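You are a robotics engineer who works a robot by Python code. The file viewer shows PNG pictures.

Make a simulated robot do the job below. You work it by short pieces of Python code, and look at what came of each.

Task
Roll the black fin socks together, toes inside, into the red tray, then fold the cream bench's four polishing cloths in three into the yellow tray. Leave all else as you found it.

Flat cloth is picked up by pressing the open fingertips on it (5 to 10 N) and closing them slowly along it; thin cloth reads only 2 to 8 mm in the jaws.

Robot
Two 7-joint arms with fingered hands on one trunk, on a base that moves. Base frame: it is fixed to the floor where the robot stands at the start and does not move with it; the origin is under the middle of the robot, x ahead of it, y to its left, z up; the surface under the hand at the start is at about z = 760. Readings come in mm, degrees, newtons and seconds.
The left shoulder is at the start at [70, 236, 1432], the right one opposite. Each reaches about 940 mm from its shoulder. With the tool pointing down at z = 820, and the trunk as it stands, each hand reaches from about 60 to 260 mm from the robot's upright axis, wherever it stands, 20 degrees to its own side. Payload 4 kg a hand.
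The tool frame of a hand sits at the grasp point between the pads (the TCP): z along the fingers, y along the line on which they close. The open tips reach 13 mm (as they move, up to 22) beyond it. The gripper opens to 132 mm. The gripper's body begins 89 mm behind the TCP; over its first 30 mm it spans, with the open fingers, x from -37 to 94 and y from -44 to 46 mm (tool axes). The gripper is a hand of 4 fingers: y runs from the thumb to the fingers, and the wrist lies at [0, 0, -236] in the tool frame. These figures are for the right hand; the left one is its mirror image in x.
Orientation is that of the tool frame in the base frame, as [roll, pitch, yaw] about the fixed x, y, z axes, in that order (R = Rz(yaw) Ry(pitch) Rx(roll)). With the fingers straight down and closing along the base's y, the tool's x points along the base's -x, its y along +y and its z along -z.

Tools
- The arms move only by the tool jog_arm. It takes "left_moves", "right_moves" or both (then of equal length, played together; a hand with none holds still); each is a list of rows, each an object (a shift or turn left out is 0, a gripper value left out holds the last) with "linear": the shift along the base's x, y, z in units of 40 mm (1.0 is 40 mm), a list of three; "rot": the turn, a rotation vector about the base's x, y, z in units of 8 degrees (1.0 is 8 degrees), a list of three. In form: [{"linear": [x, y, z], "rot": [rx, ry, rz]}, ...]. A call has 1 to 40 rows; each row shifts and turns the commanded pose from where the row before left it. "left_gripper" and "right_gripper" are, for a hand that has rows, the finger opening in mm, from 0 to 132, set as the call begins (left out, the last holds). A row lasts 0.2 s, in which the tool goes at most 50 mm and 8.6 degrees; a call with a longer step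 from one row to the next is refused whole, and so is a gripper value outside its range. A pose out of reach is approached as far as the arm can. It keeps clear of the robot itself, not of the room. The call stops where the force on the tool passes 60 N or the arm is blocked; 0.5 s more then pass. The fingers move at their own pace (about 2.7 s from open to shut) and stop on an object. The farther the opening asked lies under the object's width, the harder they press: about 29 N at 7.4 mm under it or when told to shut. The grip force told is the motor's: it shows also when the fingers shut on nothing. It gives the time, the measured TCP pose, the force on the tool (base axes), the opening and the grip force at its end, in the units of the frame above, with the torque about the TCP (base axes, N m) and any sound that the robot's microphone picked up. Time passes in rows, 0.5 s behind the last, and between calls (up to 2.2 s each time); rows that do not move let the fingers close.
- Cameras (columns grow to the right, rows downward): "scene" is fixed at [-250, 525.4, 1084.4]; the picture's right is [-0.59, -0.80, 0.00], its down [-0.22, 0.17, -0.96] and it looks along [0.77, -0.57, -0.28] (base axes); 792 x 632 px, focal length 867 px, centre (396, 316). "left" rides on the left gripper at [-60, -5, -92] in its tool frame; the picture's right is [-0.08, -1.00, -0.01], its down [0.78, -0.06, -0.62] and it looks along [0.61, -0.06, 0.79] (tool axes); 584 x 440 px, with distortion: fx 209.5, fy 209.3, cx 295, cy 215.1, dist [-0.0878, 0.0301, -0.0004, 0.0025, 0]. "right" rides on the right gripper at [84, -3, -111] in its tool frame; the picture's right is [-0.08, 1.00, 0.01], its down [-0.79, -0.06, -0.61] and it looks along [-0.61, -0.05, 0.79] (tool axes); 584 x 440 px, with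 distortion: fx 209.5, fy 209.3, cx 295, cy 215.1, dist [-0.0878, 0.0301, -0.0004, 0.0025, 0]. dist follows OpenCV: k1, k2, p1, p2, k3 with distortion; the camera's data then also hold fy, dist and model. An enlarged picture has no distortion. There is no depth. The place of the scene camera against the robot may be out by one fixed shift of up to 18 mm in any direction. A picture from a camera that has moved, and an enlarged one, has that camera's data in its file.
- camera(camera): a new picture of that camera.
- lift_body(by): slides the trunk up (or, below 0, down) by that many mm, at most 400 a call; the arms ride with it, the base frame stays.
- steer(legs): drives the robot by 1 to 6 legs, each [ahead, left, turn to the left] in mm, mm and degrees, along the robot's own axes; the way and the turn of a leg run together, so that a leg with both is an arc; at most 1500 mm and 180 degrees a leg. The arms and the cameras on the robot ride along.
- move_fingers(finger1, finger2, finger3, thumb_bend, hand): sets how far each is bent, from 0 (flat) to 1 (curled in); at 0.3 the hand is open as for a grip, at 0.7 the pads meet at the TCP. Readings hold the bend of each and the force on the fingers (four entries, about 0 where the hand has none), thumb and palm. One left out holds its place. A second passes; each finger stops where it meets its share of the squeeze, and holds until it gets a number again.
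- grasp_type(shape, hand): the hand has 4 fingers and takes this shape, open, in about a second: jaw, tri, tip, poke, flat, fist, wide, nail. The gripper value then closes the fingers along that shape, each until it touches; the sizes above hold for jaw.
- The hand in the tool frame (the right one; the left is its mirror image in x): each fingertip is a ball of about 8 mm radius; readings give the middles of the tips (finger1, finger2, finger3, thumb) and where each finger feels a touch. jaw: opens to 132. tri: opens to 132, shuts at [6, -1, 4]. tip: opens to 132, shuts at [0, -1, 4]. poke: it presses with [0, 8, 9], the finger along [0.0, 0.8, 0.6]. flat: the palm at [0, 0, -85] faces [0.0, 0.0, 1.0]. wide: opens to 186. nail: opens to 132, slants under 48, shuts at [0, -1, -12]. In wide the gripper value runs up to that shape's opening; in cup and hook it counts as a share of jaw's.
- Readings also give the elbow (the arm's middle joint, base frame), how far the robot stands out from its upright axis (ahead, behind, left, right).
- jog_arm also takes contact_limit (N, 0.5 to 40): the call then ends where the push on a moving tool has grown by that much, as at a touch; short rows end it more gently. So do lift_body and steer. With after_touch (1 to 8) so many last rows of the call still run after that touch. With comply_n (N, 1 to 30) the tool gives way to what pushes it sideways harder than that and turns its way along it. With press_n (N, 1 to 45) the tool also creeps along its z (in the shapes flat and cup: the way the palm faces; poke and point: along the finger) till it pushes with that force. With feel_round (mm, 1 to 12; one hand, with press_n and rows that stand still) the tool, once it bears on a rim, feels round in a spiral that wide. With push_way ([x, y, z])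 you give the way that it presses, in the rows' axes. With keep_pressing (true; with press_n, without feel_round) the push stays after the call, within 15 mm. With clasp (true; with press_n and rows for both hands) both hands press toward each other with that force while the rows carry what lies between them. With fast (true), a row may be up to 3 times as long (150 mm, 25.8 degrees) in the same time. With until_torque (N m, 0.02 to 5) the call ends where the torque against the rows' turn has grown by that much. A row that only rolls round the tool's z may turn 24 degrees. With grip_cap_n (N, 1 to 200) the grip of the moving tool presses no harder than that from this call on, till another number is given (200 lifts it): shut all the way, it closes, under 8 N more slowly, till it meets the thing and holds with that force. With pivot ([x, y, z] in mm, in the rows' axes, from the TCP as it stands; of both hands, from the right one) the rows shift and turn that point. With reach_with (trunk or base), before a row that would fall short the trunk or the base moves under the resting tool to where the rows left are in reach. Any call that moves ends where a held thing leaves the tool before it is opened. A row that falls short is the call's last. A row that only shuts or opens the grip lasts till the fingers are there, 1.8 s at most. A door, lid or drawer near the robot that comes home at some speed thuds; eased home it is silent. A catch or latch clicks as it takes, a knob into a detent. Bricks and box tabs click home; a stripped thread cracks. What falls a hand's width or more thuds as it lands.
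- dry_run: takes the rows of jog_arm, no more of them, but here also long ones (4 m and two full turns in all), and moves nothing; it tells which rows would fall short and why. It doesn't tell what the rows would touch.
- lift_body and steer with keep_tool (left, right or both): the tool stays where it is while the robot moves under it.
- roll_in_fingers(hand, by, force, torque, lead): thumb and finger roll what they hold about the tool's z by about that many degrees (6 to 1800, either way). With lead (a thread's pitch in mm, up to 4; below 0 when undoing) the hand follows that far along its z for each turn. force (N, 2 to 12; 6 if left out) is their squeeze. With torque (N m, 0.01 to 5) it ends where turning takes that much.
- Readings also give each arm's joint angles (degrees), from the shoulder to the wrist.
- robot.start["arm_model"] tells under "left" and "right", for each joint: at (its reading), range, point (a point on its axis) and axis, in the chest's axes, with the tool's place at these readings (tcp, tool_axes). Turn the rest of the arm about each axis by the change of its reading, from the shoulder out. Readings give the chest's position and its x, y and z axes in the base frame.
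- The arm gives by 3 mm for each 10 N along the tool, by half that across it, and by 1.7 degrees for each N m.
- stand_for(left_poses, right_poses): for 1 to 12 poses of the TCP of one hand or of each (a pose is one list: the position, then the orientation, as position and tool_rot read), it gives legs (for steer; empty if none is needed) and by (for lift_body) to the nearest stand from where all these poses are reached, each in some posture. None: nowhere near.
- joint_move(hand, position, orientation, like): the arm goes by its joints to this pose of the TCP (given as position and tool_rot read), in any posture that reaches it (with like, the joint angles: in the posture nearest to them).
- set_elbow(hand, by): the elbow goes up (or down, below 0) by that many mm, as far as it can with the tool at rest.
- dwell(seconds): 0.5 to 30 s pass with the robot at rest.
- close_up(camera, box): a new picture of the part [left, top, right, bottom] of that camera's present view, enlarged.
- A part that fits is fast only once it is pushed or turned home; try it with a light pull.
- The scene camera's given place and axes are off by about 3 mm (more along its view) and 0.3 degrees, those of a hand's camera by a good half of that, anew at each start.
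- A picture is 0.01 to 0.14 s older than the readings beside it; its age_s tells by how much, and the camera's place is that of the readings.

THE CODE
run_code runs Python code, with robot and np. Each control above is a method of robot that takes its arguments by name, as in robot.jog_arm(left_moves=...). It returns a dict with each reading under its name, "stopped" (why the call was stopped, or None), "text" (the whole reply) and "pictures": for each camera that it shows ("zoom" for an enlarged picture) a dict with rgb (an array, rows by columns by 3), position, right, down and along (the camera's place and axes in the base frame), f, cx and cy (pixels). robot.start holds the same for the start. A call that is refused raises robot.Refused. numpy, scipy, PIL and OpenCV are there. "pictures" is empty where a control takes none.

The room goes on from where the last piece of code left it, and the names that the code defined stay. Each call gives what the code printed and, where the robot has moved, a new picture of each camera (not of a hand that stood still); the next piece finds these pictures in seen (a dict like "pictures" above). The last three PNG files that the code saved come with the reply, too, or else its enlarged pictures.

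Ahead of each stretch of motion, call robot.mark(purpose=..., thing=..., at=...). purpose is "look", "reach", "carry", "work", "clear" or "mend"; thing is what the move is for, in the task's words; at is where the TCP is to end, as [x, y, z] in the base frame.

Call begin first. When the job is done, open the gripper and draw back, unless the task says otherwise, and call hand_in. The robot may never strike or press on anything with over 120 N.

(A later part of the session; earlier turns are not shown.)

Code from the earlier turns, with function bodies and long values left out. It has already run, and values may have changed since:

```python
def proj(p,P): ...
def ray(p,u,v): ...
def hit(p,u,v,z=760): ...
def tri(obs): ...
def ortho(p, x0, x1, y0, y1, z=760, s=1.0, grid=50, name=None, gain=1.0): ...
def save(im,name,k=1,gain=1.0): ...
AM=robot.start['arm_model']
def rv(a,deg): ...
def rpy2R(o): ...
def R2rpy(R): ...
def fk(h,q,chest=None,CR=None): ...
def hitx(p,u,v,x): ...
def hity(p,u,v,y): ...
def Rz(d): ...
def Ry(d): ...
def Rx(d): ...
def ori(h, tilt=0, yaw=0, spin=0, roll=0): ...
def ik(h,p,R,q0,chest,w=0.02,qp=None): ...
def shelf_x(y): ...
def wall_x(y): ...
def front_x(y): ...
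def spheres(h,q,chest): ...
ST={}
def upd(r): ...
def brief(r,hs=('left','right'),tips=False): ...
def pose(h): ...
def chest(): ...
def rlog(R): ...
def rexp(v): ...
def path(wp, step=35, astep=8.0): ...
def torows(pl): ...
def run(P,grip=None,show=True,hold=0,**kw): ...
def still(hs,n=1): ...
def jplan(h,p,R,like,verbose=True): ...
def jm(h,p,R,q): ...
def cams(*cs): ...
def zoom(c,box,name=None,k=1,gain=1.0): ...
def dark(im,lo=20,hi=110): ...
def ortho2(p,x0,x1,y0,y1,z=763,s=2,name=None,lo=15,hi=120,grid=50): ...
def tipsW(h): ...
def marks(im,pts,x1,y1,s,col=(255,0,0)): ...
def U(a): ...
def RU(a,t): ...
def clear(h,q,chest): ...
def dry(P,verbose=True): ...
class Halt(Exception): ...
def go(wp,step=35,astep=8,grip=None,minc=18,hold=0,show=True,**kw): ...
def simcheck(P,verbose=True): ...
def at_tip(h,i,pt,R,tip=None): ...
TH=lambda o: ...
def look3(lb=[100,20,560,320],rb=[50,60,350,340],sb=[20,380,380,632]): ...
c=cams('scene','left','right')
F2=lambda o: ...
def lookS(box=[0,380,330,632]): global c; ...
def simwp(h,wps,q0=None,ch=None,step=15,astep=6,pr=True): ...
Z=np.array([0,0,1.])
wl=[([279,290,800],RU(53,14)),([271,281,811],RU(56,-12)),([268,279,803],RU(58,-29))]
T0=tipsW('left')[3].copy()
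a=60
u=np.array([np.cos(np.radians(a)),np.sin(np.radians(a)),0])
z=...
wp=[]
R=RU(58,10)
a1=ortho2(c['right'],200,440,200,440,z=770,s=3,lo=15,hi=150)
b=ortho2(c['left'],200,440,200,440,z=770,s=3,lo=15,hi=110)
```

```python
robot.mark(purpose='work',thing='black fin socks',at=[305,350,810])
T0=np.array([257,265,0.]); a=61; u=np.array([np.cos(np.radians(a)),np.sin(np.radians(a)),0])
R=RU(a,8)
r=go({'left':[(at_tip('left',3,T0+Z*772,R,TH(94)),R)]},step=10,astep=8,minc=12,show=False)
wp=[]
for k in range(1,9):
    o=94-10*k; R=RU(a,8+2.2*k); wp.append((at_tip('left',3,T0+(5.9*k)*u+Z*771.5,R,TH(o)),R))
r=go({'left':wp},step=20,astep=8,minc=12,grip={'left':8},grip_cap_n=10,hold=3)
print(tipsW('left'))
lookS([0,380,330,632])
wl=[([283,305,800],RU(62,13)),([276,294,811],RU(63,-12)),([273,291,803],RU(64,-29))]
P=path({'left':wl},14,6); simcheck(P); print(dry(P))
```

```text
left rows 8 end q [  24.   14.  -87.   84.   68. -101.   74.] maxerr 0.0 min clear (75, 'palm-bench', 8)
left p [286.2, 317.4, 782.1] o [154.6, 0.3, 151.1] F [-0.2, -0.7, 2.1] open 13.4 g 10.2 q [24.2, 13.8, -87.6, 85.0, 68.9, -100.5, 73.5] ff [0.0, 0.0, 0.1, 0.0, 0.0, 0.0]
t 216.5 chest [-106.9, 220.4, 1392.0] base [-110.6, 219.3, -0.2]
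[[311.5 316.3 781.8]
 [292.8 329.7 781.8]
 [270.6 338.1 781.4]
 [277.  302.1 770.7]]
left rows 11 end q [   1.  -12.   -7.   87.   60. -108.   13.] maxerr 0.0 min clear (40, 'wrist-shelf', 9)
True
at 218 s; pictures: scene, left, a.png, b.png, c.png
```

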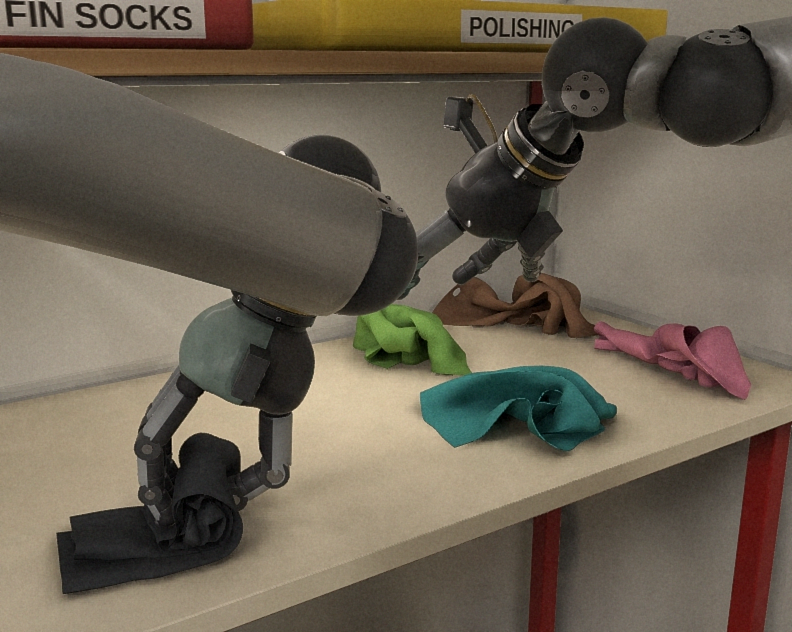

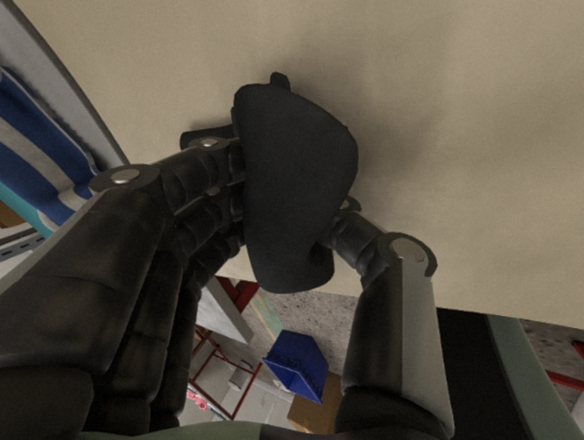

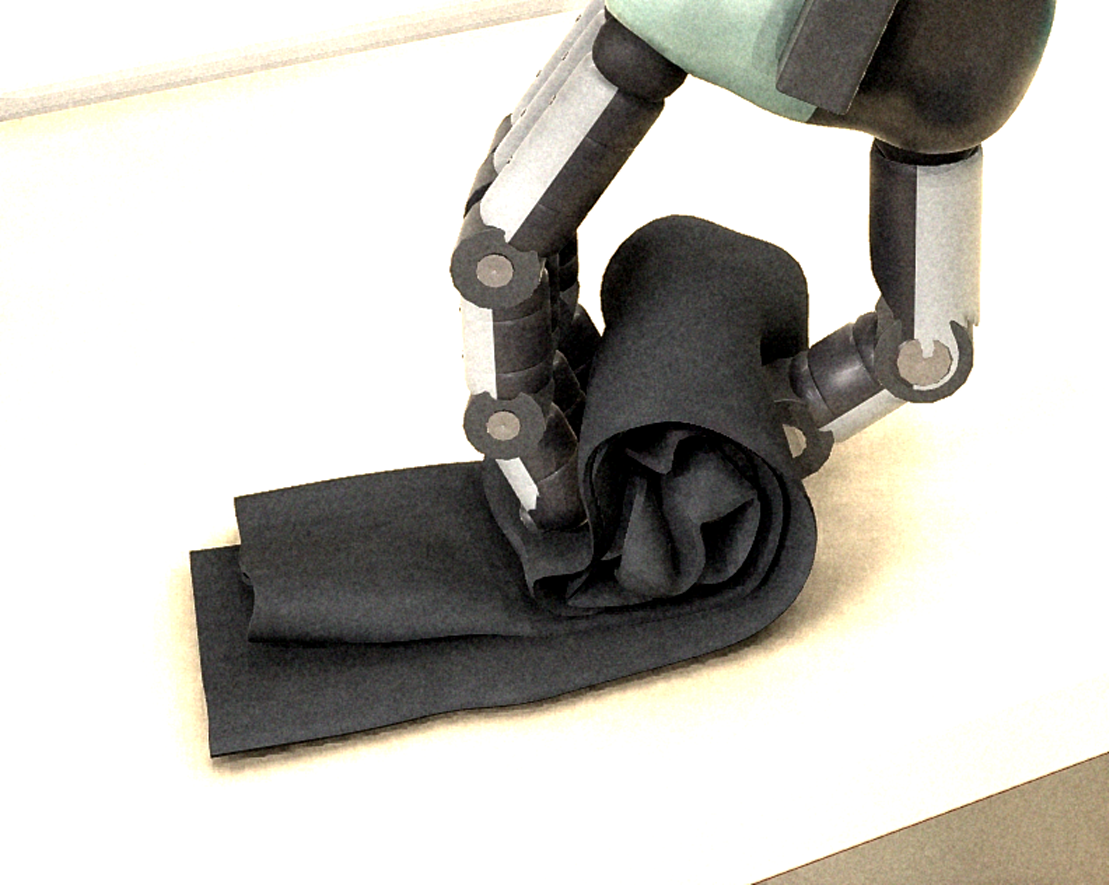

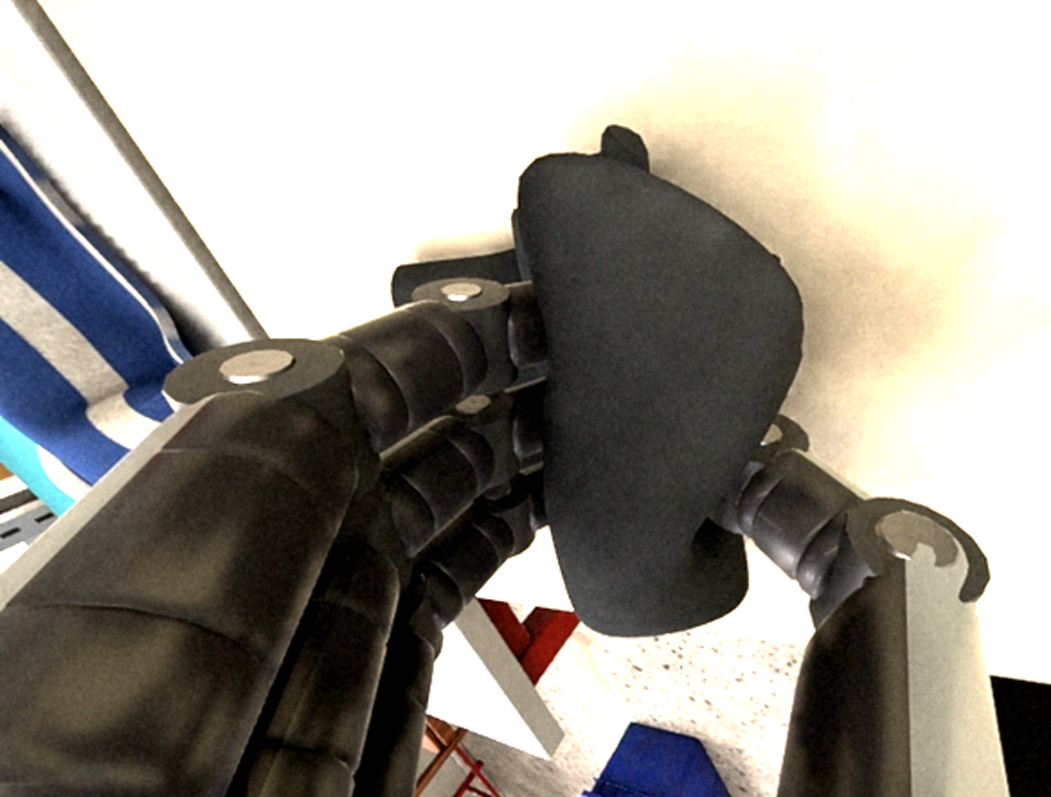

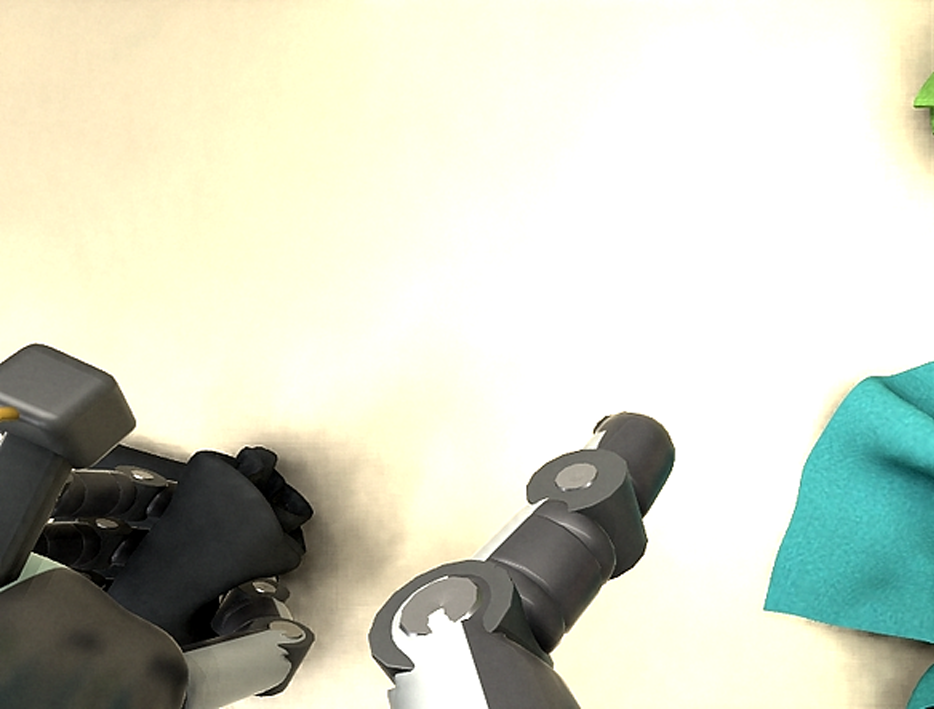

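```python
r=go({'left':wl},step=14,astep=6,minc=12)
T0=tipsW('left')[3].copy(); print(T0); T0[2]=0; a=66; u=np.array([np.cos(np.radians(a)),np.sin(np.radians(a)),0])
wp=[]
for o,t,s,z in [(23,-24,1,808),(33,-18,6,809),(43,-12,13,809),(53,-5,22,808),(63,1,32,806),(73,7,42,804),(80,12,52,801),(80,16,62,798),(80,18,71,795)]:
    R=RU(a,t); wp.append((at_tip('left',3,T0+s*u+Z*z,R,TH(o)),R))
r=go({'left':wp},step=25,astep=8,minc=12,grip={'left':80})
print(tipsW('left'))
lookS([0,380,330,632])
```

```text
left rows 11 end q [   1.  -12.   -7.   87.   60. -108.   13.] maxerr 0.0 min clear (40, 'wrist-shelf', 9)
left p [273.7, 292.3, 803.9] o [-153.4, 0.0, 153.6] F [0.2, -0.3, 0.1] open 13.0 g 10.2 q [1.9, -9.0, -13.4, 87.3, 69.2, -108.9, 8.9] ff [0.1, 0.1, 0.1, 0.0, 0.0, 0.0]
t 221.1 chest [-106.3, 220.4, 1392.0] base [-110.6, 219.3, -0.1]
[264.2 273.  810.3]
left rows 9 end q [  19.   21.  -70.   94.   73. -102.   59.] maxerr 0.0 min clear (43, 'wrist-shelf', 2)
left p [311.4, 380.1, 814.1] o [162.0, -0.1, 156.2] F [-0.4, -0.7, 0.4] open 79.3 g 0.1 q [17.3, 21.4, -67.1, 95.4, 66.0, -101.5, 63.5] ff [0.1, 0.1, 0.1, 0.0, 0.1, 0.0]
t 223.3 chest [-106.6, 220.8, 1391.5] base [-110.6, 219.3, -0.1]
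[[351.8 413.6 823.9]
 [330.7 423.5 823.7]
 [309.3 432.  824.6]
 [292.3 337.7 794.5]]
at 223 s; pictures: scene, left, a.png, b.png, c.png
```

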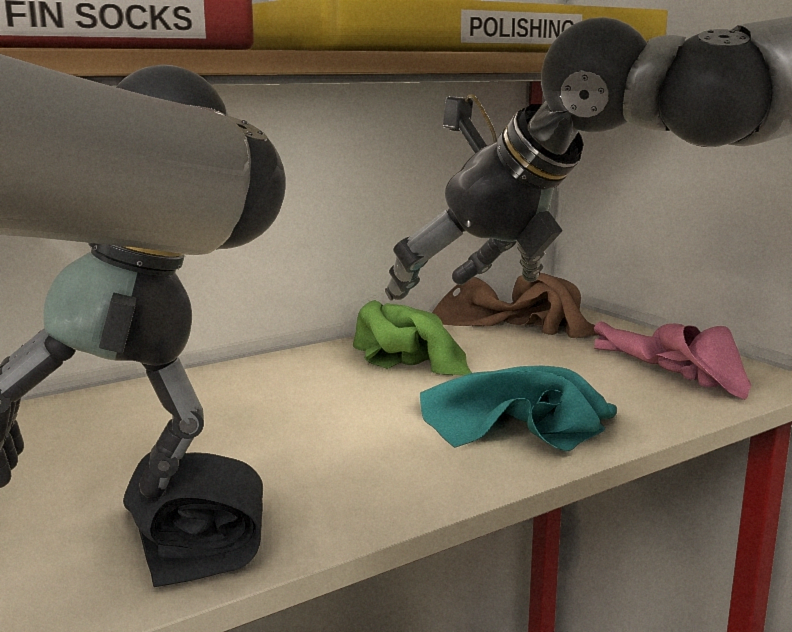

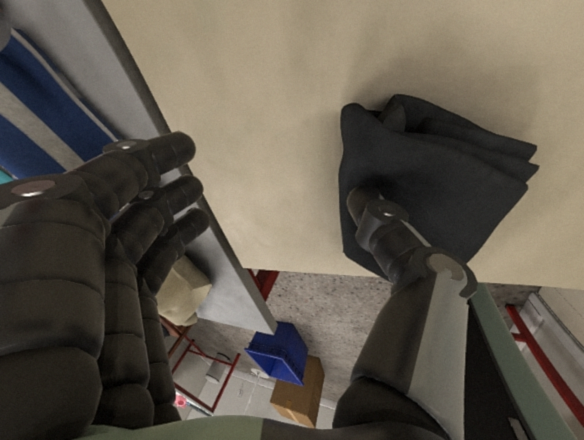

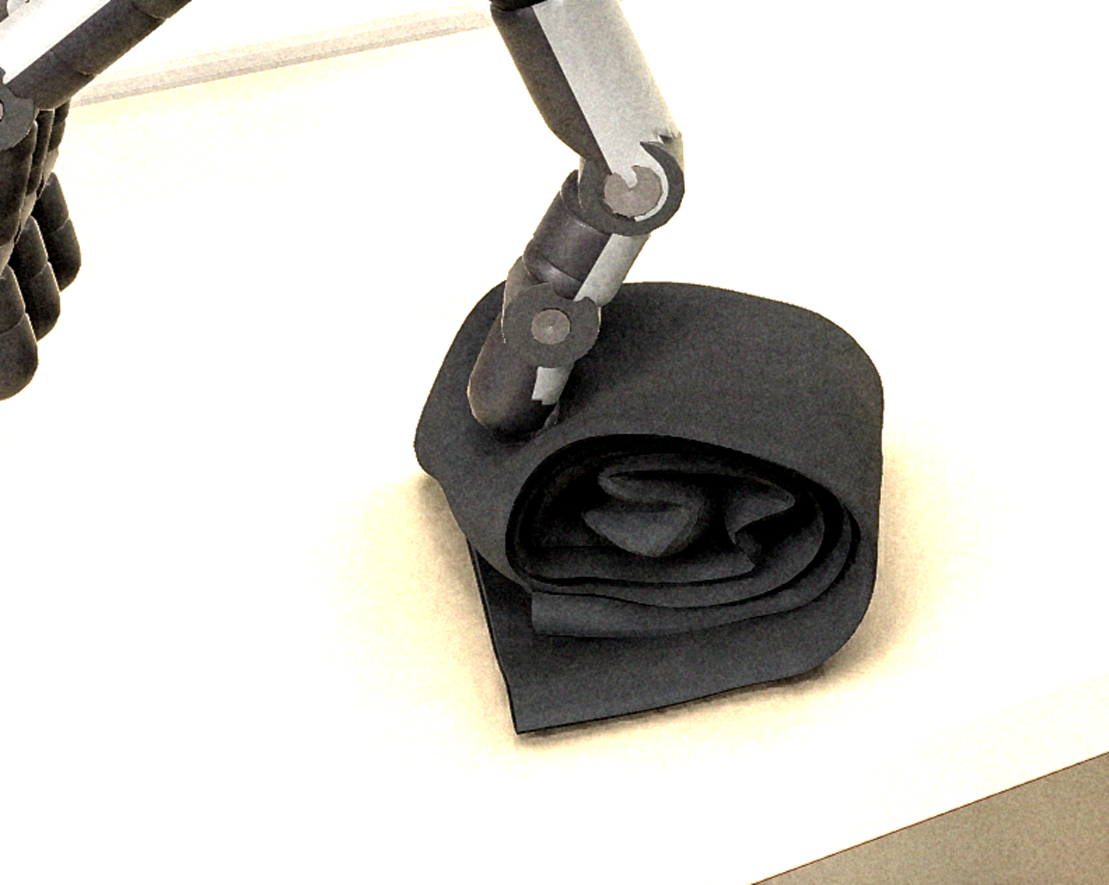

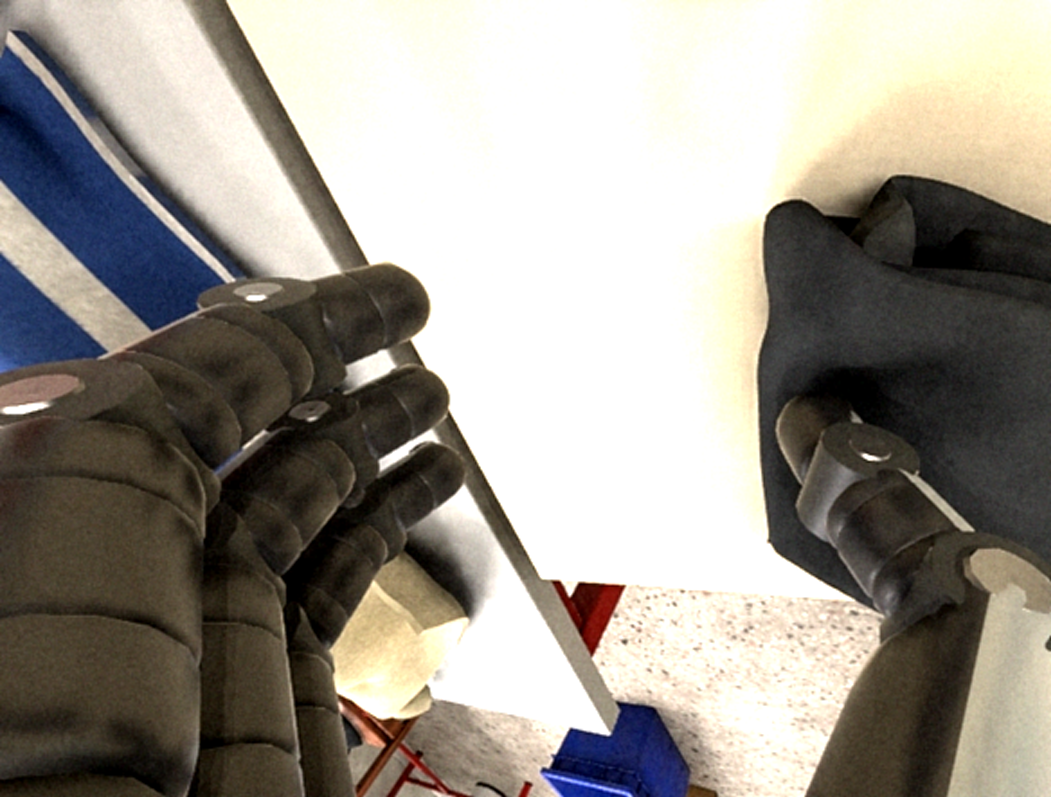

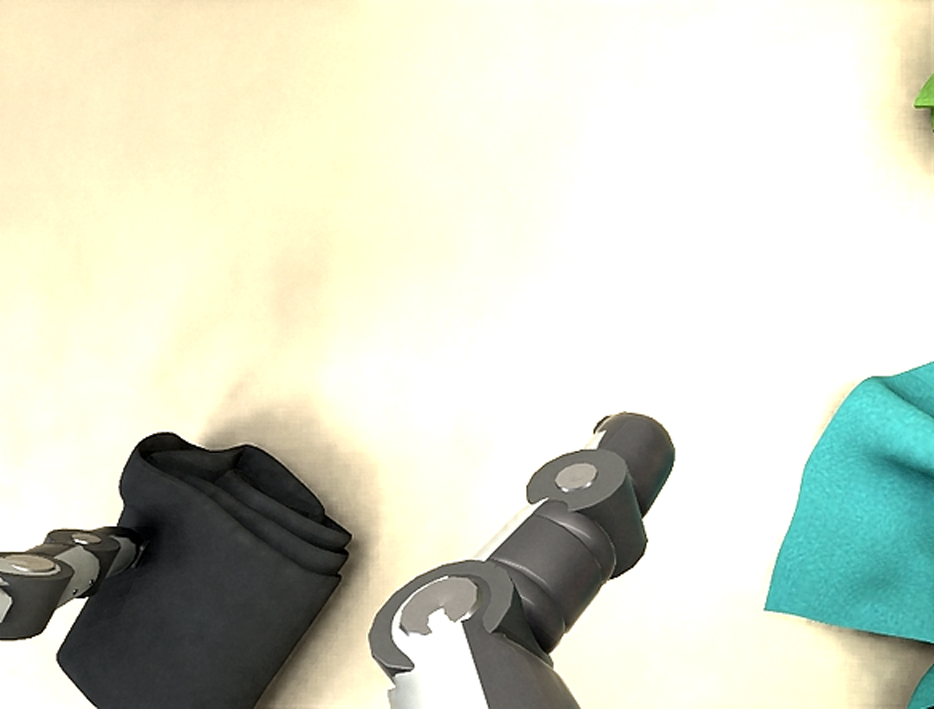

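```python
robot.mark(purpose='reach',thing='black fin socks',at=[272,305,838])
R=ori('left',8,-23,0,12); R2=ori('left',24,-22,0,4)
r=go({'left':[(at_tip('left',3,(290,333,824),R,TH(95)),R),([272,305,840],R2)]},step=[11,18],astep=8,minc=12,grip={'left':108})
lookS([0,380,330,632])
a1=ortho2(c['right'],180,400,200,420,z=780,s=3,lo=15,hi=150)
b=ortho2(c['left'],180,400,200,420,z=780,s=3,lo=15,hi=110)
save(np.hstack([a1,b]),'c.png')
for yw,tl,dz in [(-10,45,0),(10,45,0),(10,45,60),(10,35,60)]:
    print(yw,tl,dz)
    simwp('left',[([272,305,782],R2),([285,305,950],ori('left',33,(yw-22)/2)),([300,300,1100],ori('left',tl,yw)),([320,300,1220],ori('left',tl,yw)),([460,305,1220],ori('left',tl-10,yw)),([460,305,1122],ori('left',24,yw))],ch=chest()+[0,0,dz],step=30)
```

```text
left rows 8 end q [-22.   3. -32. 116.  42. -66.  53.] maxerr 0.0 min clear (41, 'fore-scenecam', 8)
left p [272.7, 304.8, 840.6] o [175.5, 24.0, 156.4] F [-0.1, -0.5, 0.2] open 106.2 g 0.1 q [-21.9, 1.4, -31.5, 116.1, 43.7, -66.0, 50.6] ff [0.1, 0.1, 0.0, 0.0, 0.1, 0.1]
t 225.5 chest [-107.5, 220.3, 1391.5] base [-110.6, 219.3, -0.1]
-10 45 0
[272. 305. 782.] q [-25.  -4. -22. 107.  26. -57.  58.] err 0.0 (45, 'fore-scenecam') aa 175 elbow [-157.  422. 1065.]
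[285. 305. 950.] q [-17.   0. -39. 131.  78. -69.  26.] err 0.1 (36, 'fore-scenecam') aa 173 elbow [-115.  438. 1052.]
[ 300.  300. 1100.] q [-21. -22. -45. 143.  83. -44.   3.] err 26.0 (76, 'cam-shelf') aa 175 elbow [-129.  305. 1091.]
[ 320.  300. 1220.] q [-13. -22. -56. 143.  83. -30.   7.] err 61.0 (104, 'cam-tray') aa 178 elbow [ -92.  302. 1084.]
[ 460.  305. 1220.] q [ 13. -22. -24. 128.  83. -68.   5.] err 56.0 (48, 'palm-tray') aa 185 elbow [  63.  314. 1090.]
[ 460.  305. 1122.] q [ 11. -22. -20. 118.  83. -70.   6.] err 43.2 (-29, 'palm-tray') aa 175 elbow [  52.  316. 1086.]
10 45 0
[272. 305. 782.] q [-25.  -4. -22. 107.  26. -57.  58.] err 0.0 (45, 'fore-scenecam') aa 175 elbow [-157.  422. 1065.]
[285. 305. 950.] q [-21. -12. -36. 130.  80. -57.  21.] err 0.0 (45, 'fore-scenecam') aa 151 elbow [-134.  364. 1069.]
[ 300.  300. 1100.] q [-25. -22. -53. 143.  83. -27.  19.] err 10.3 (75, 'cam-shelf') aa 158 elbow [-152.  303. 1100.]
[ 320.  300. 1220.] q [-17. -22. -62. 143.  83. -15.  18.] err 41.4 (127, 'cam-tray') aa 174 elbow [-117.  300. 1090.]
[ 460.  305. 1220.] q [ 11. -22. -31. 126.  83. -53.  22.] err 45.3 (44, 'palm-tray') aa 172 elbow [  48.  311. 1087.]
[ 460.  305. 1122.] q [ 10. -22. -24. 117.  83. -60.  24.] err 44.8 (-32, 'palm-tray') aa 163 elbow [  43.  314. 1084.]
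10 45 60
[272. 305. 782.] q [-23.  -6. -18.  96.  17. -49.  63.] err 0.0 (49, 'fore-scenecam') aa 175 elbow [-146.  413. 1123.]
[285. 305. 950.] q [-28.  -9. -29. 122.  50. -55.  48.] err 0.0 (61, 'fore-scenecam') aa 160 elbow [-174.  385. 1138.]
[ 300.  300. 1100.] q [-23. -22. -47. 135.  83. -32.  24.] err 0.2 (75, 'cam-shelf') aa 147 elbow [-144.  305. 1156.]
[ 320.  300. 1220.] q [-20. -22. -56. 143.  83. -24.  19.] err 24.9 (125, 'cam-tray') aa 164 elbow [-128.  302. 1152.]
[ 460.  305. 1220.] q [  9. -22. -29. 122.  83. -53.  23.] err 34.9 (63, 'palm-tray') aa 165 elbow [  36.  312. 1143.]
[ 460.  305. 1122.] q [ 10. -22. -22. 110.  83. -61.  26.] err 34.3 (-13, 'palm-tray') aa 153 elbow [  43.  315. 1144.]
10 35 60
[272. 305. 782.] q [-23.  -6. -18.  96.  17. -49.  63.] err 0.0 (49, 'fore-scenecam') aa 175 elbow [-146.  413. 1123.]
[285. 305. 950.] q [-28.  -9. -29. 122.  50. -55.  48.] err 0.0 (61, 'fore-scenecam') aa 160 elbow [-174.  385. 1138.]
[ 300.  300. 1100.] q [-24. -22. -44. 136.  83. -37.  22.] err 12.8 (72, 'cam-shelf') aa 140 elbow [-144.  306. 1155.]
[ 320.  300. 1220.] q [-20. -22. -54. 143.  83. -27.  19.] err 39.0 (118, 'cam-tray') aa 170 elbow [-130.  302. 1152.]
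[ 460.  305. 1220.] q [ 10. -22. -26. 121.  83. -59.  23.] err 48.7 (54, 'palm-tray') aa 169 elbow [  45.  313. 1145.]
[ 460.  305. 1122.] q [ 10. -22. -22. 110.  83. -61.  26.] err 44.7 (-13, 'palm-tray') aa 153 elbow [  43.  315. 1144.]
at 225 s; pictures: scene, left, a.png, b.png, c.png
```

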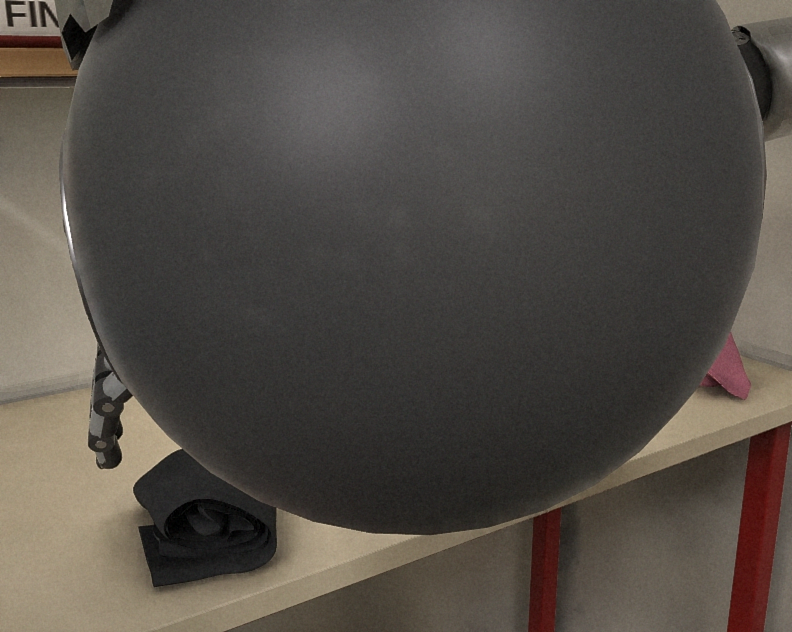

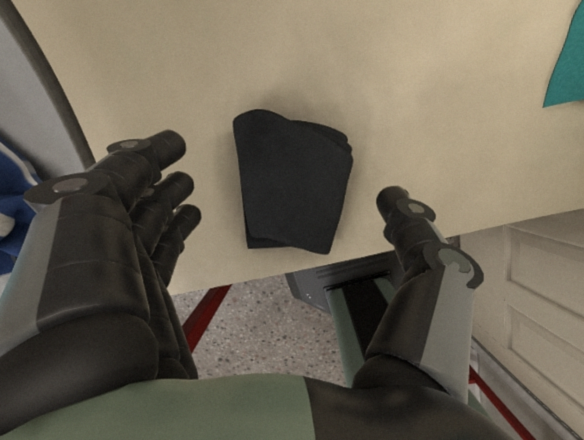

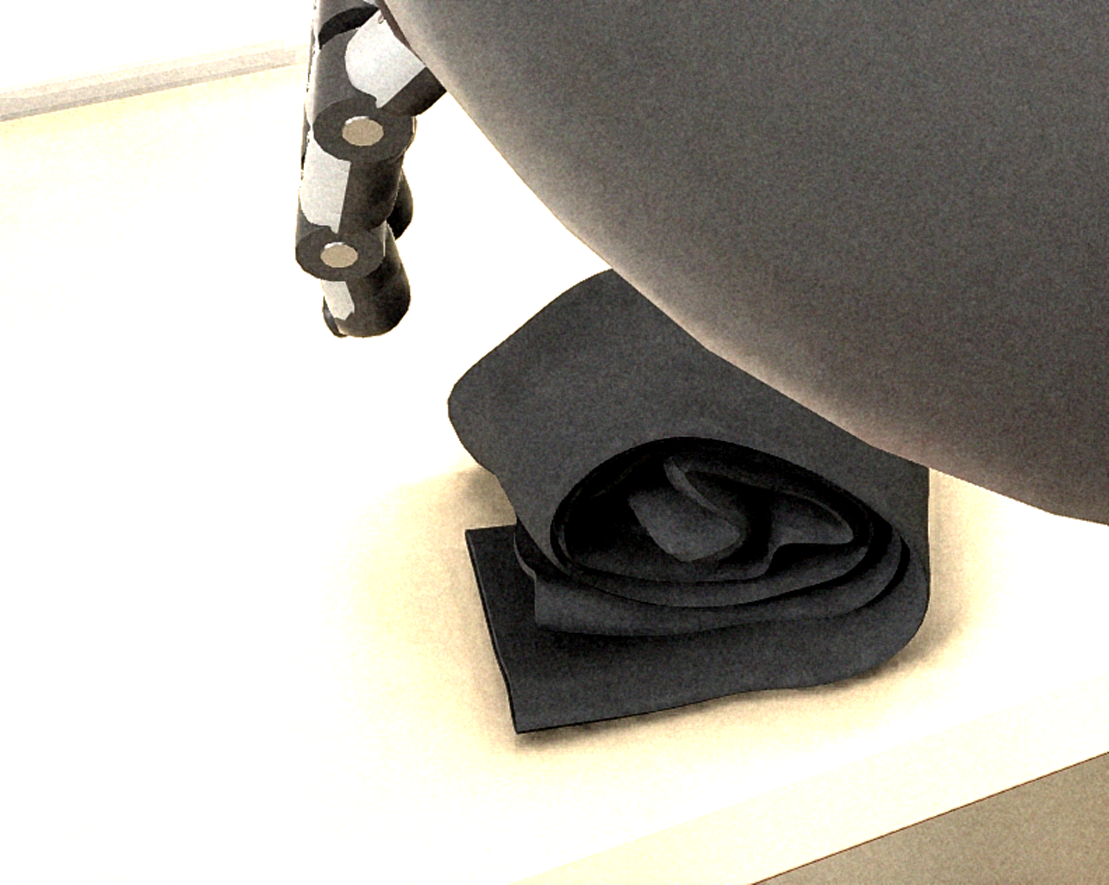

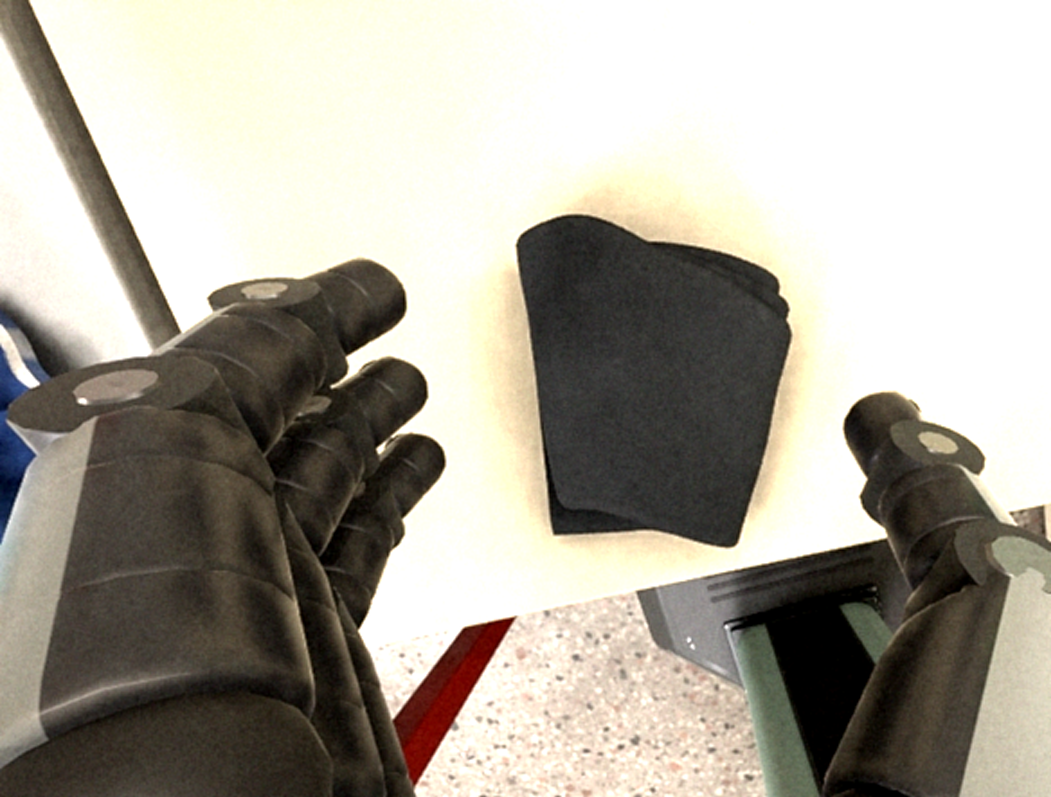

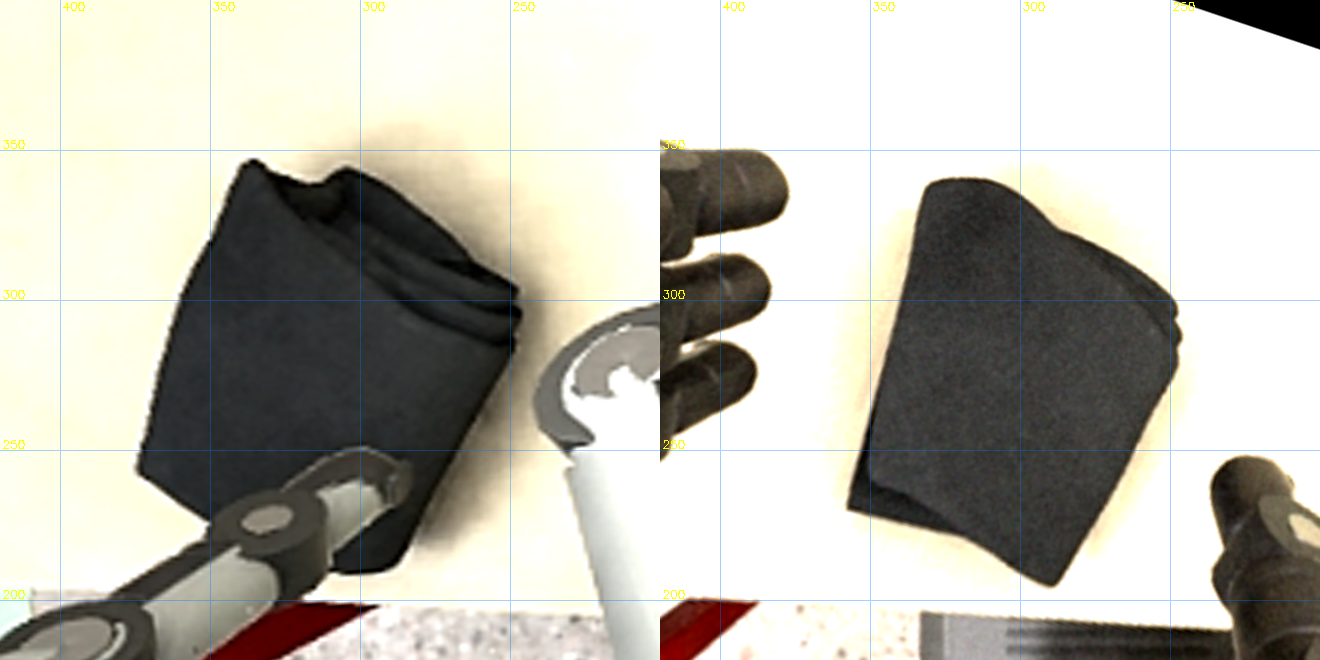

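```python
def iks(h,p,R,ch=None,n=14,seed=0,pr=True):
    ch=chest() if ch is None else ch; rng=np.random.default_rng(seed); lo,hi=np.array(AM[h]['range']).T; out=[]
    for i in range(n):
        q0=np.array([rng.uniform(-20,50),rng.uniform(-10,60),rng.uniform(-90,30),rng.uniform(70,135),rng.uniform(-50,50),rng.uniform(-100,0),rng.uniform(20,140)])
        q,e,a=ik(h,np.array(p,float),R,q0,ch,w=0.01)
        if e<1 and a<0.5: out.append(q)
    out.sort(key=lambda q:q[1])
    if pr:
        for q in out: print('  ',q.round(),clear(h,q,ch),'elb',fk(h,q,ch)[2][3].round())
    return out
for dz in (0,60):
    for p,R in [([305,300,1215],ori('left',40,0)),([460,305,1122],ori('left',26,0))]:
        print(dz,p); iks('left',p,R,chest()+[0,0,dz],n=8)
```

```text
0 [305, 300, 1215]
0 [460, 305, 1122]
60 [305, 300, 1215]
60 [460, 305, 1122]
   [  18.   -0.  -21.  114.  -11. -106.  122.] (33, 'palm-tray') elb [  95.  443. 1130.]
   [  18.    0.  -22.  114.  -10. -106.  121.] (33, 'palm-tray') elb [  96.  446. 1130.]
   [  18.    1.  -23.  114.   -8. -106.  121.] (33, 'palm-tray') elb [  97.  448. 1131.]
   [  19.    3.  -26.  114.   -0. -106.  116.] (33, 'palm-tray') elb [ 102.  462. 1133.]
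   [  20.    5.  -29.  114.    7. -106.  113.] (33, 'palm-tray') elb [ 108.  472. 1136.]
   [  22.    8.  -33.  113.   15. -106.  109.] (33, 'palm-tray') elb [ 115.  485. 1140.]
   [  22.    8.  -33.  113.   15. -106.  109.] (33, 'palm-tray') elb [ 116.  486. 1141.]
   [  29.   14.  -45.  112.   42. -109.   96.] (33, 'palm-tray') elb [ 147.  519. 1164.]
at 225 s; pictures: none, as the robot has not moved
```

```python
def best(h,p,R,ch):
    o=iks(h,p,R,ch,n=5,pr=False)
    if not o: return None
    lo,hi=np.array(AM[h]['range']).T
    return max(o,key=lambda q:np.minimum(q-lo,hi-q).min())
for dx,dy,dz in [(0,0,0),(0,0,60),(-80,-30,0),(-80,-30,60)]:
    ch=chest()+[dx,dy,dz]; print('shift',dx,dy,dz)
    for p in ([345,300,1130],[360,300,1210],[460,305,1122]):
        s=''
        for tl,yw in [(25,0),(45,0),(45,20),(70,0),(70,20)]:
            q=best('left',p,ori('left',tl,yw),ch); s+=' | %d/%d '%(tl,yw)+('--' if q is None else 'j4 %d j6 %d'%(q[3],q[5]))
        print('  ',p,s)
```

```text
shift 0 0 0
   [345, 300, 1130]  | 25/0 -- | 45/0 j4 142 j6 -109 | 45/20 -- | 70/0 j4 141 j6 -30 | 70/20 j4 129 j6 -9
   [360, 300, 1210]  | 25/0 -- | 45/0 -- | 45/20 -- | 70/0 -- | 70/20 --
   [460, 305, 1122]  | 25/0 -- | 45/0 j4 125 j6 -97 | 45/20 j4 118 j6 -111 | 70/0 j4 126 j6 -42 | 70/20 j4 114 j6 -19
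shift 0 0 60
   [345, 300, 1130]  | 25/0 -- | 45/0 j4 138 j6 -99 | 45/20 -- | 70/0 j4 134 j6 -23 | 70/20 j4 123 j6 -3
   [360, 300, 1210]  | 25/0 -- | 45/0 j4 141 j6 -111 | 45/20 -- | 70/0 j4 141 j6 -33 | 70/20 j4 129 j6 -11
   [460, 305, 1122]  | 25/0 j4 113 j6 -107 | 45/0 j4 119 j6 -89 | 45/20 j4 115 j6 -103 | 70/0 j4 119 j6 -34 | 70/20 j4 108 j6 -18
shift -80 -30 0
   [345, 300, 1130]  | 25/0 -- | 45/0 j4 132 j6 -100 | 45/20 j4 127 j6 -113 | 70/0 j4 133 j6 -46 | 70/20 j4 124 j6 -18
   [360, 300, 1210]  | 25/0 -- | 45/0 j4 133 j6 -111 | 45/20 -- | 70/0 j4 137 j6 -50 | 70/20 --
   [460, 305, 1122]  | 25/0 j4 101 j6 -109 | 45/0 j4 113 j6 -89 | 45/20 j4 107 j6 -101 | 70/0 j4 114 j6 -57 | 70/20 j4 104 j6 -29
shift -80 -30 60
   [345, 300, 1130]  | 25/0 j4 121 j6 -110 | 45/0 j4 128 j6 -91 | 45/20 j4 122 j6 -108 | 70/0 j4 127 j6 -36 | 70/20 j4 117 j6 -15
   [360, 300, 1210]  | 25/0 -- | 45/0 j4 131 j6 -102 | 45/20 -- | 70/0 j4 134 j6 -44 | 70/20 j4 123 j6 -20
   [460, 305, 1122]  | 25/0 j4 98 j6 -101 | 45/0 j4 109 j6 -81 | 45/20 j4 103 j6 -94 | 70/0 j4 108 j6 -49 | 70/20 j4 98 j6 -24
at 225 s; pictures: none, as the robot has not moved
```

```python
robot.mark(purpose='reach',thing='black fin socks',at=[272,304,783])
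r=go({'left':[([272,304,783],ori('left',24,-22,0,2))]},step=15,minc=12,show=False)
print(tipsW('left'))
r=upd(robot.jog_arm(**still(['left'],10),left_gripper=10,grip_cap_n=9)); brief(r,['left'])
robot.mark(purpose='carry',thing='black fin socks',at=[460,305,1122])
r=go({'left':[([300,300,850],ori('left',26,-14,0,0))]},step=14,minc=12)
c=cams('scene','left','right')
save(dark(c['left']['rgb'],10,140),'b.png',k=1.6)
z=zoom('right',[0,120,260,340]); save(dark(z['rgb'],10,140),'c.png',k=1.6)
```

```text
[[316.9 351.4 789.5]
 [296.3 359.3 779.7]
 [277.4 367.3 770.9]
 [249.6 244.8 776.5]]
left p [271.8, 303.7, 783.2] o [177.7, 23.8, 156.9] F [-0.1, 0.1, 1.8] open 17.4 g 9.5 q [-25.6, -5.8, -19.2, 107.6, 21.7, -58.5, 58.7] ff [0.0, 0.0, 0.0, 0.0, 0.0, 0.0]
t 230.0 chest [-108.0, 220.1, 1391.5] base [-110.6, 219.3, -0.2]
left rows 6 end q [-20.  -3. -27. 115.  41. -66.  56.] maxerr 0.0 min clear (58, 'fore-scenecam', 1)
left p [299.7, 300.6, 849.8] o [-180.0, 26.1, 165.8] F [0.0, -0.2, 0.0] open 17.2 g 9.2 q [-20.7, -4.1, -26.9, 114.9, 41.0, -65.6, 55.1] ff [0.0, 0.1, 0.0, 0.0, 0.0, 0.0]
t 232.0 chest [-107.6, 220.1, 1391.5] base [-110.6, 219.3, -0.2]
at 233 s; pictures: scene, left, b.png, c.png
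```

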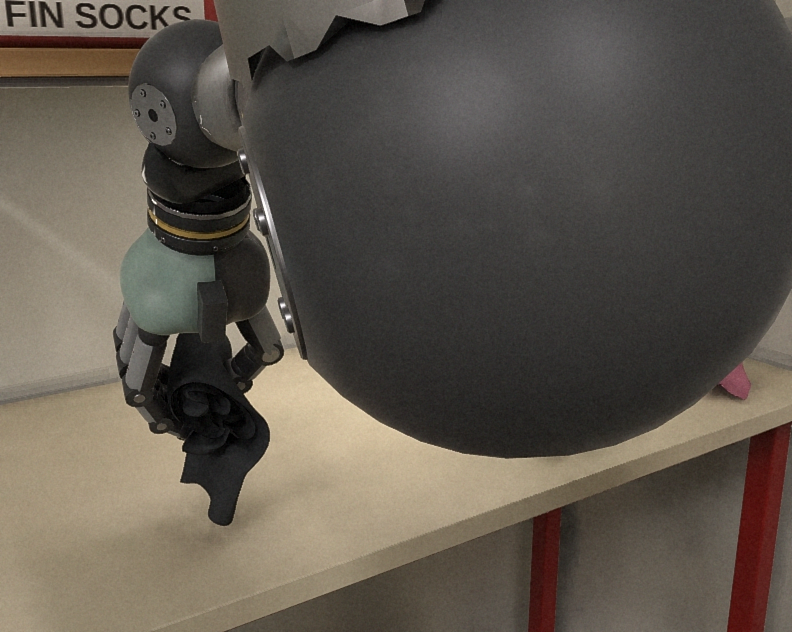

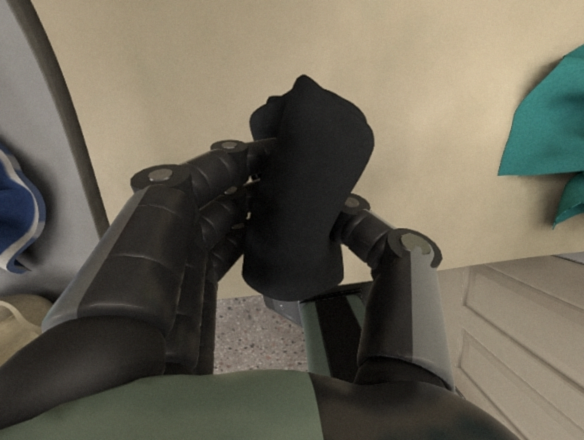

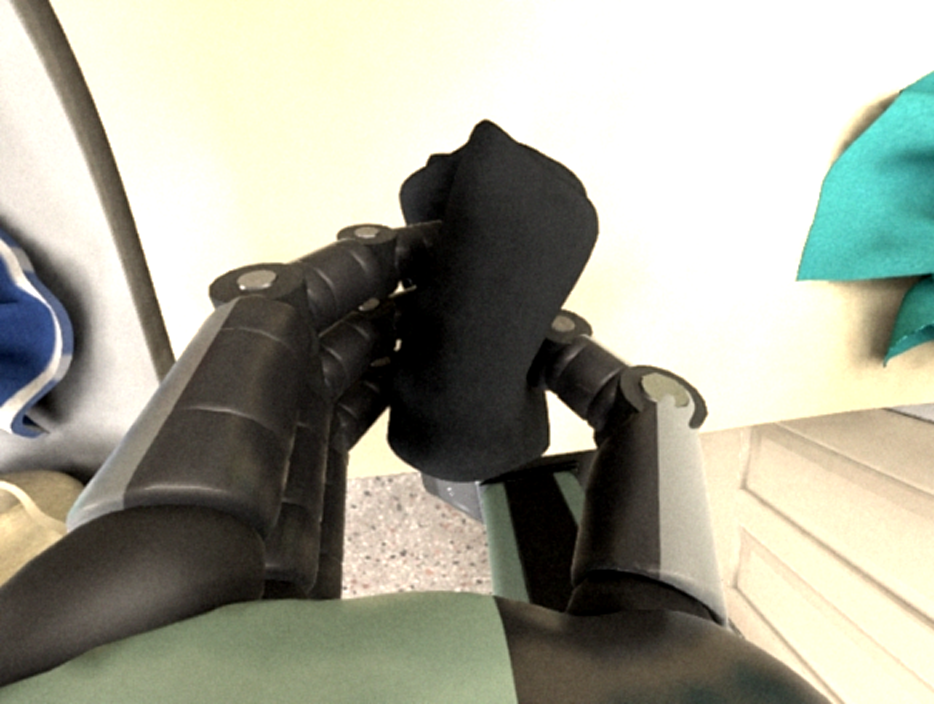

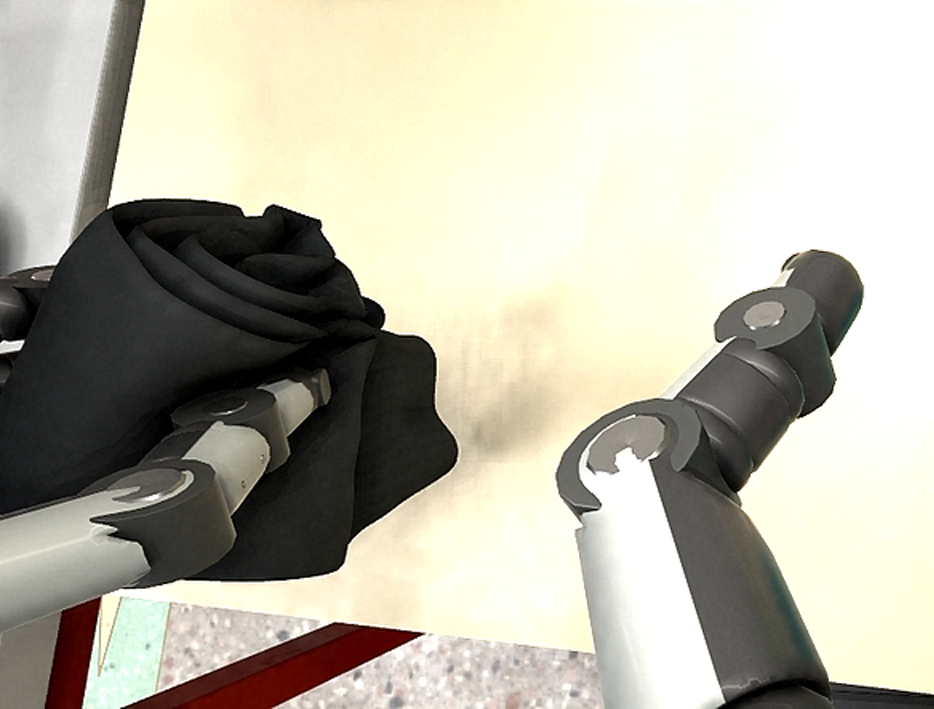

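```python
r=upd(robot.set_elbow(hand='right',by=-45)); print(r.get('right_elbow'), r.get('stopped'))
print([k for k in r if 'elbow' in k]); brief(r,['right'])
```

```text
[-138.0, -126.9, 1077.0] None
['left_elbow', 'right_elbow']
right p [334.7, 57.8, 899.7] o [-179.9, -42.9, 5.1] F [0.1, 0.5, -0.1] open 60.0 g 0.0 q [-22.2, 21.4, -27.6, 123.6, 22.9, -53.7, 97.5] ff [0.0, 0.1, 0.0, 0.1, 0.0, 0.0]
t 235.2 chest [-108.6, 221.6, 1391.2] base [-110.6, 219.3, -0.1]
at 235 s; pictures: scene
```

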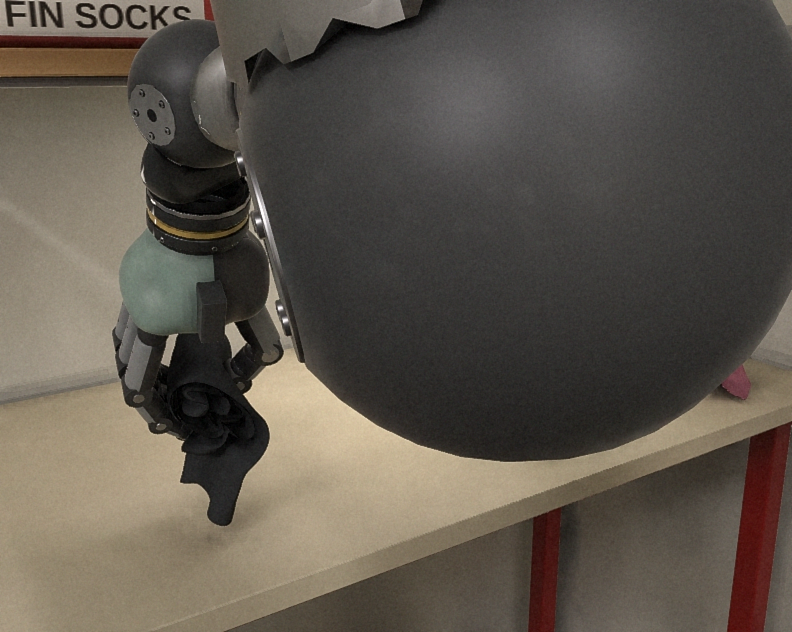

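```python
robot.mark(purpose='carry',thing='black fin socks',at=[460,305,1122])
r=upd(robot.steer(legs=[[-62,-40,0]])); print(r.get('stopped'))
r=upd(robot.lift_body(by=62)); brief(r); print(r['left_elbow'],r['right_elbow'])
Rt=ori('left',52,0)
def carry_clear(h,q0,q1,rad=58,tail=75):
    ch=chest(); w=1e9
    for s in np.linspace(0,1,31):
        t=fk(h,q0+(q1-q0)*s,ch)[0]
        for cc,rr in ((t,rad),(t-[0,0,tail-25],35)):
            dx=max(shelf_x(cc[1])-cc[0],0); dz=max(1060-cc[2],cc[2]-1142,0); w=min(w,np.hypot(dx,dz)-rr)
    return round(w)
q0=np.array(ST['left_joint angles'])
for p in ([305,290,1215],[330,290,1235]):
  for like in ([0,0,-20,130,0,-90,110],[0,5,-35,130,35,-90,85]):
    q1=jplan('left',p,Rt,like); print('   roll clear',carry_clear('left',q0,q1))
```

```text
None
left p [237.9, 260.5, 911.0] o [-179.8, 26.1, 166.3] F [-0.3, -0.1, -0.2] open 17.2 g 9.2 q [-20.7, -4.3, -26.6, 114.8, 40.8, -65.5, 55.4] ff [0.0, 0.0, 0.0, 0.1, 0.0, 0.0]
right p [273.4, 16.8, 960.7] o [-179.9, -42.9, 5.0] F [-0.3, 0.1, 0.2] open 60.0 g 0.1 q [-22.0, 21.5, -27.9, 123.4, 23.2, -53.5, 97.6] ff [0.0, 0.0, 0.1, 0.0, 0.1, 0.0]
t 238.5 chest [-169.8, 180.0, 1453.1] base [-173.4, 183.0, -0.2]
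[-197.1, 377.1, 1120.8] [-198.9, -168.0, 1139.1]
left q [   1.4  -17.8   -4.6  143.   -83.  -106.   161.7] err 6.2 1.2 clear (65, 'cam-shelf', np.float64(0.2)) tip zmin 889 arm-arm 147 mid [ 292.2  204.5 1011.4] [ 304.4  192.5 1095.1] [ 305.3  223.4 1155.8]
   roll clear 13
left q [   1.4  -17.8   -4.6  143.   -83.  -106.   161.7] err 6.2 1.2 clear (65, 'cam-shelf', np.float64(0.2)) tip zmin 889 arm-arm 147 mid [ 292.2  204.5 1011.4] [ 304.4  192.5 1095.1] [ 305.3  223.4 1155.8]
   roll clear 13
left q [  15.4   20.   -31.5  142.8  -20.1 -102.8  146.2] err 0.0 0.0 clear (58, 'cam-tray', np.float64(0.35)) tip zmin 889 arm-arm 166 mid [ 299.5  240.2 1004.5] [ 325.   236.4 1089.9] [ 331.3  253.5 1164.3]
   roll clear -10
left q [  24.9   31.1  -45.4  142.8   -0.4 -102.6  143.4] err 0.0 0.0 clear (56, 'cam-tray', np.float64(0.35)) tip zmin 889 arm-arm 166 mid [ 305.2  240.7 1011.1] [ 331.4  235.7 1099.1] [ 335.3  252.2 1171.4]
   roll clear -15
at 239 s; pictures: scene, right, left
```

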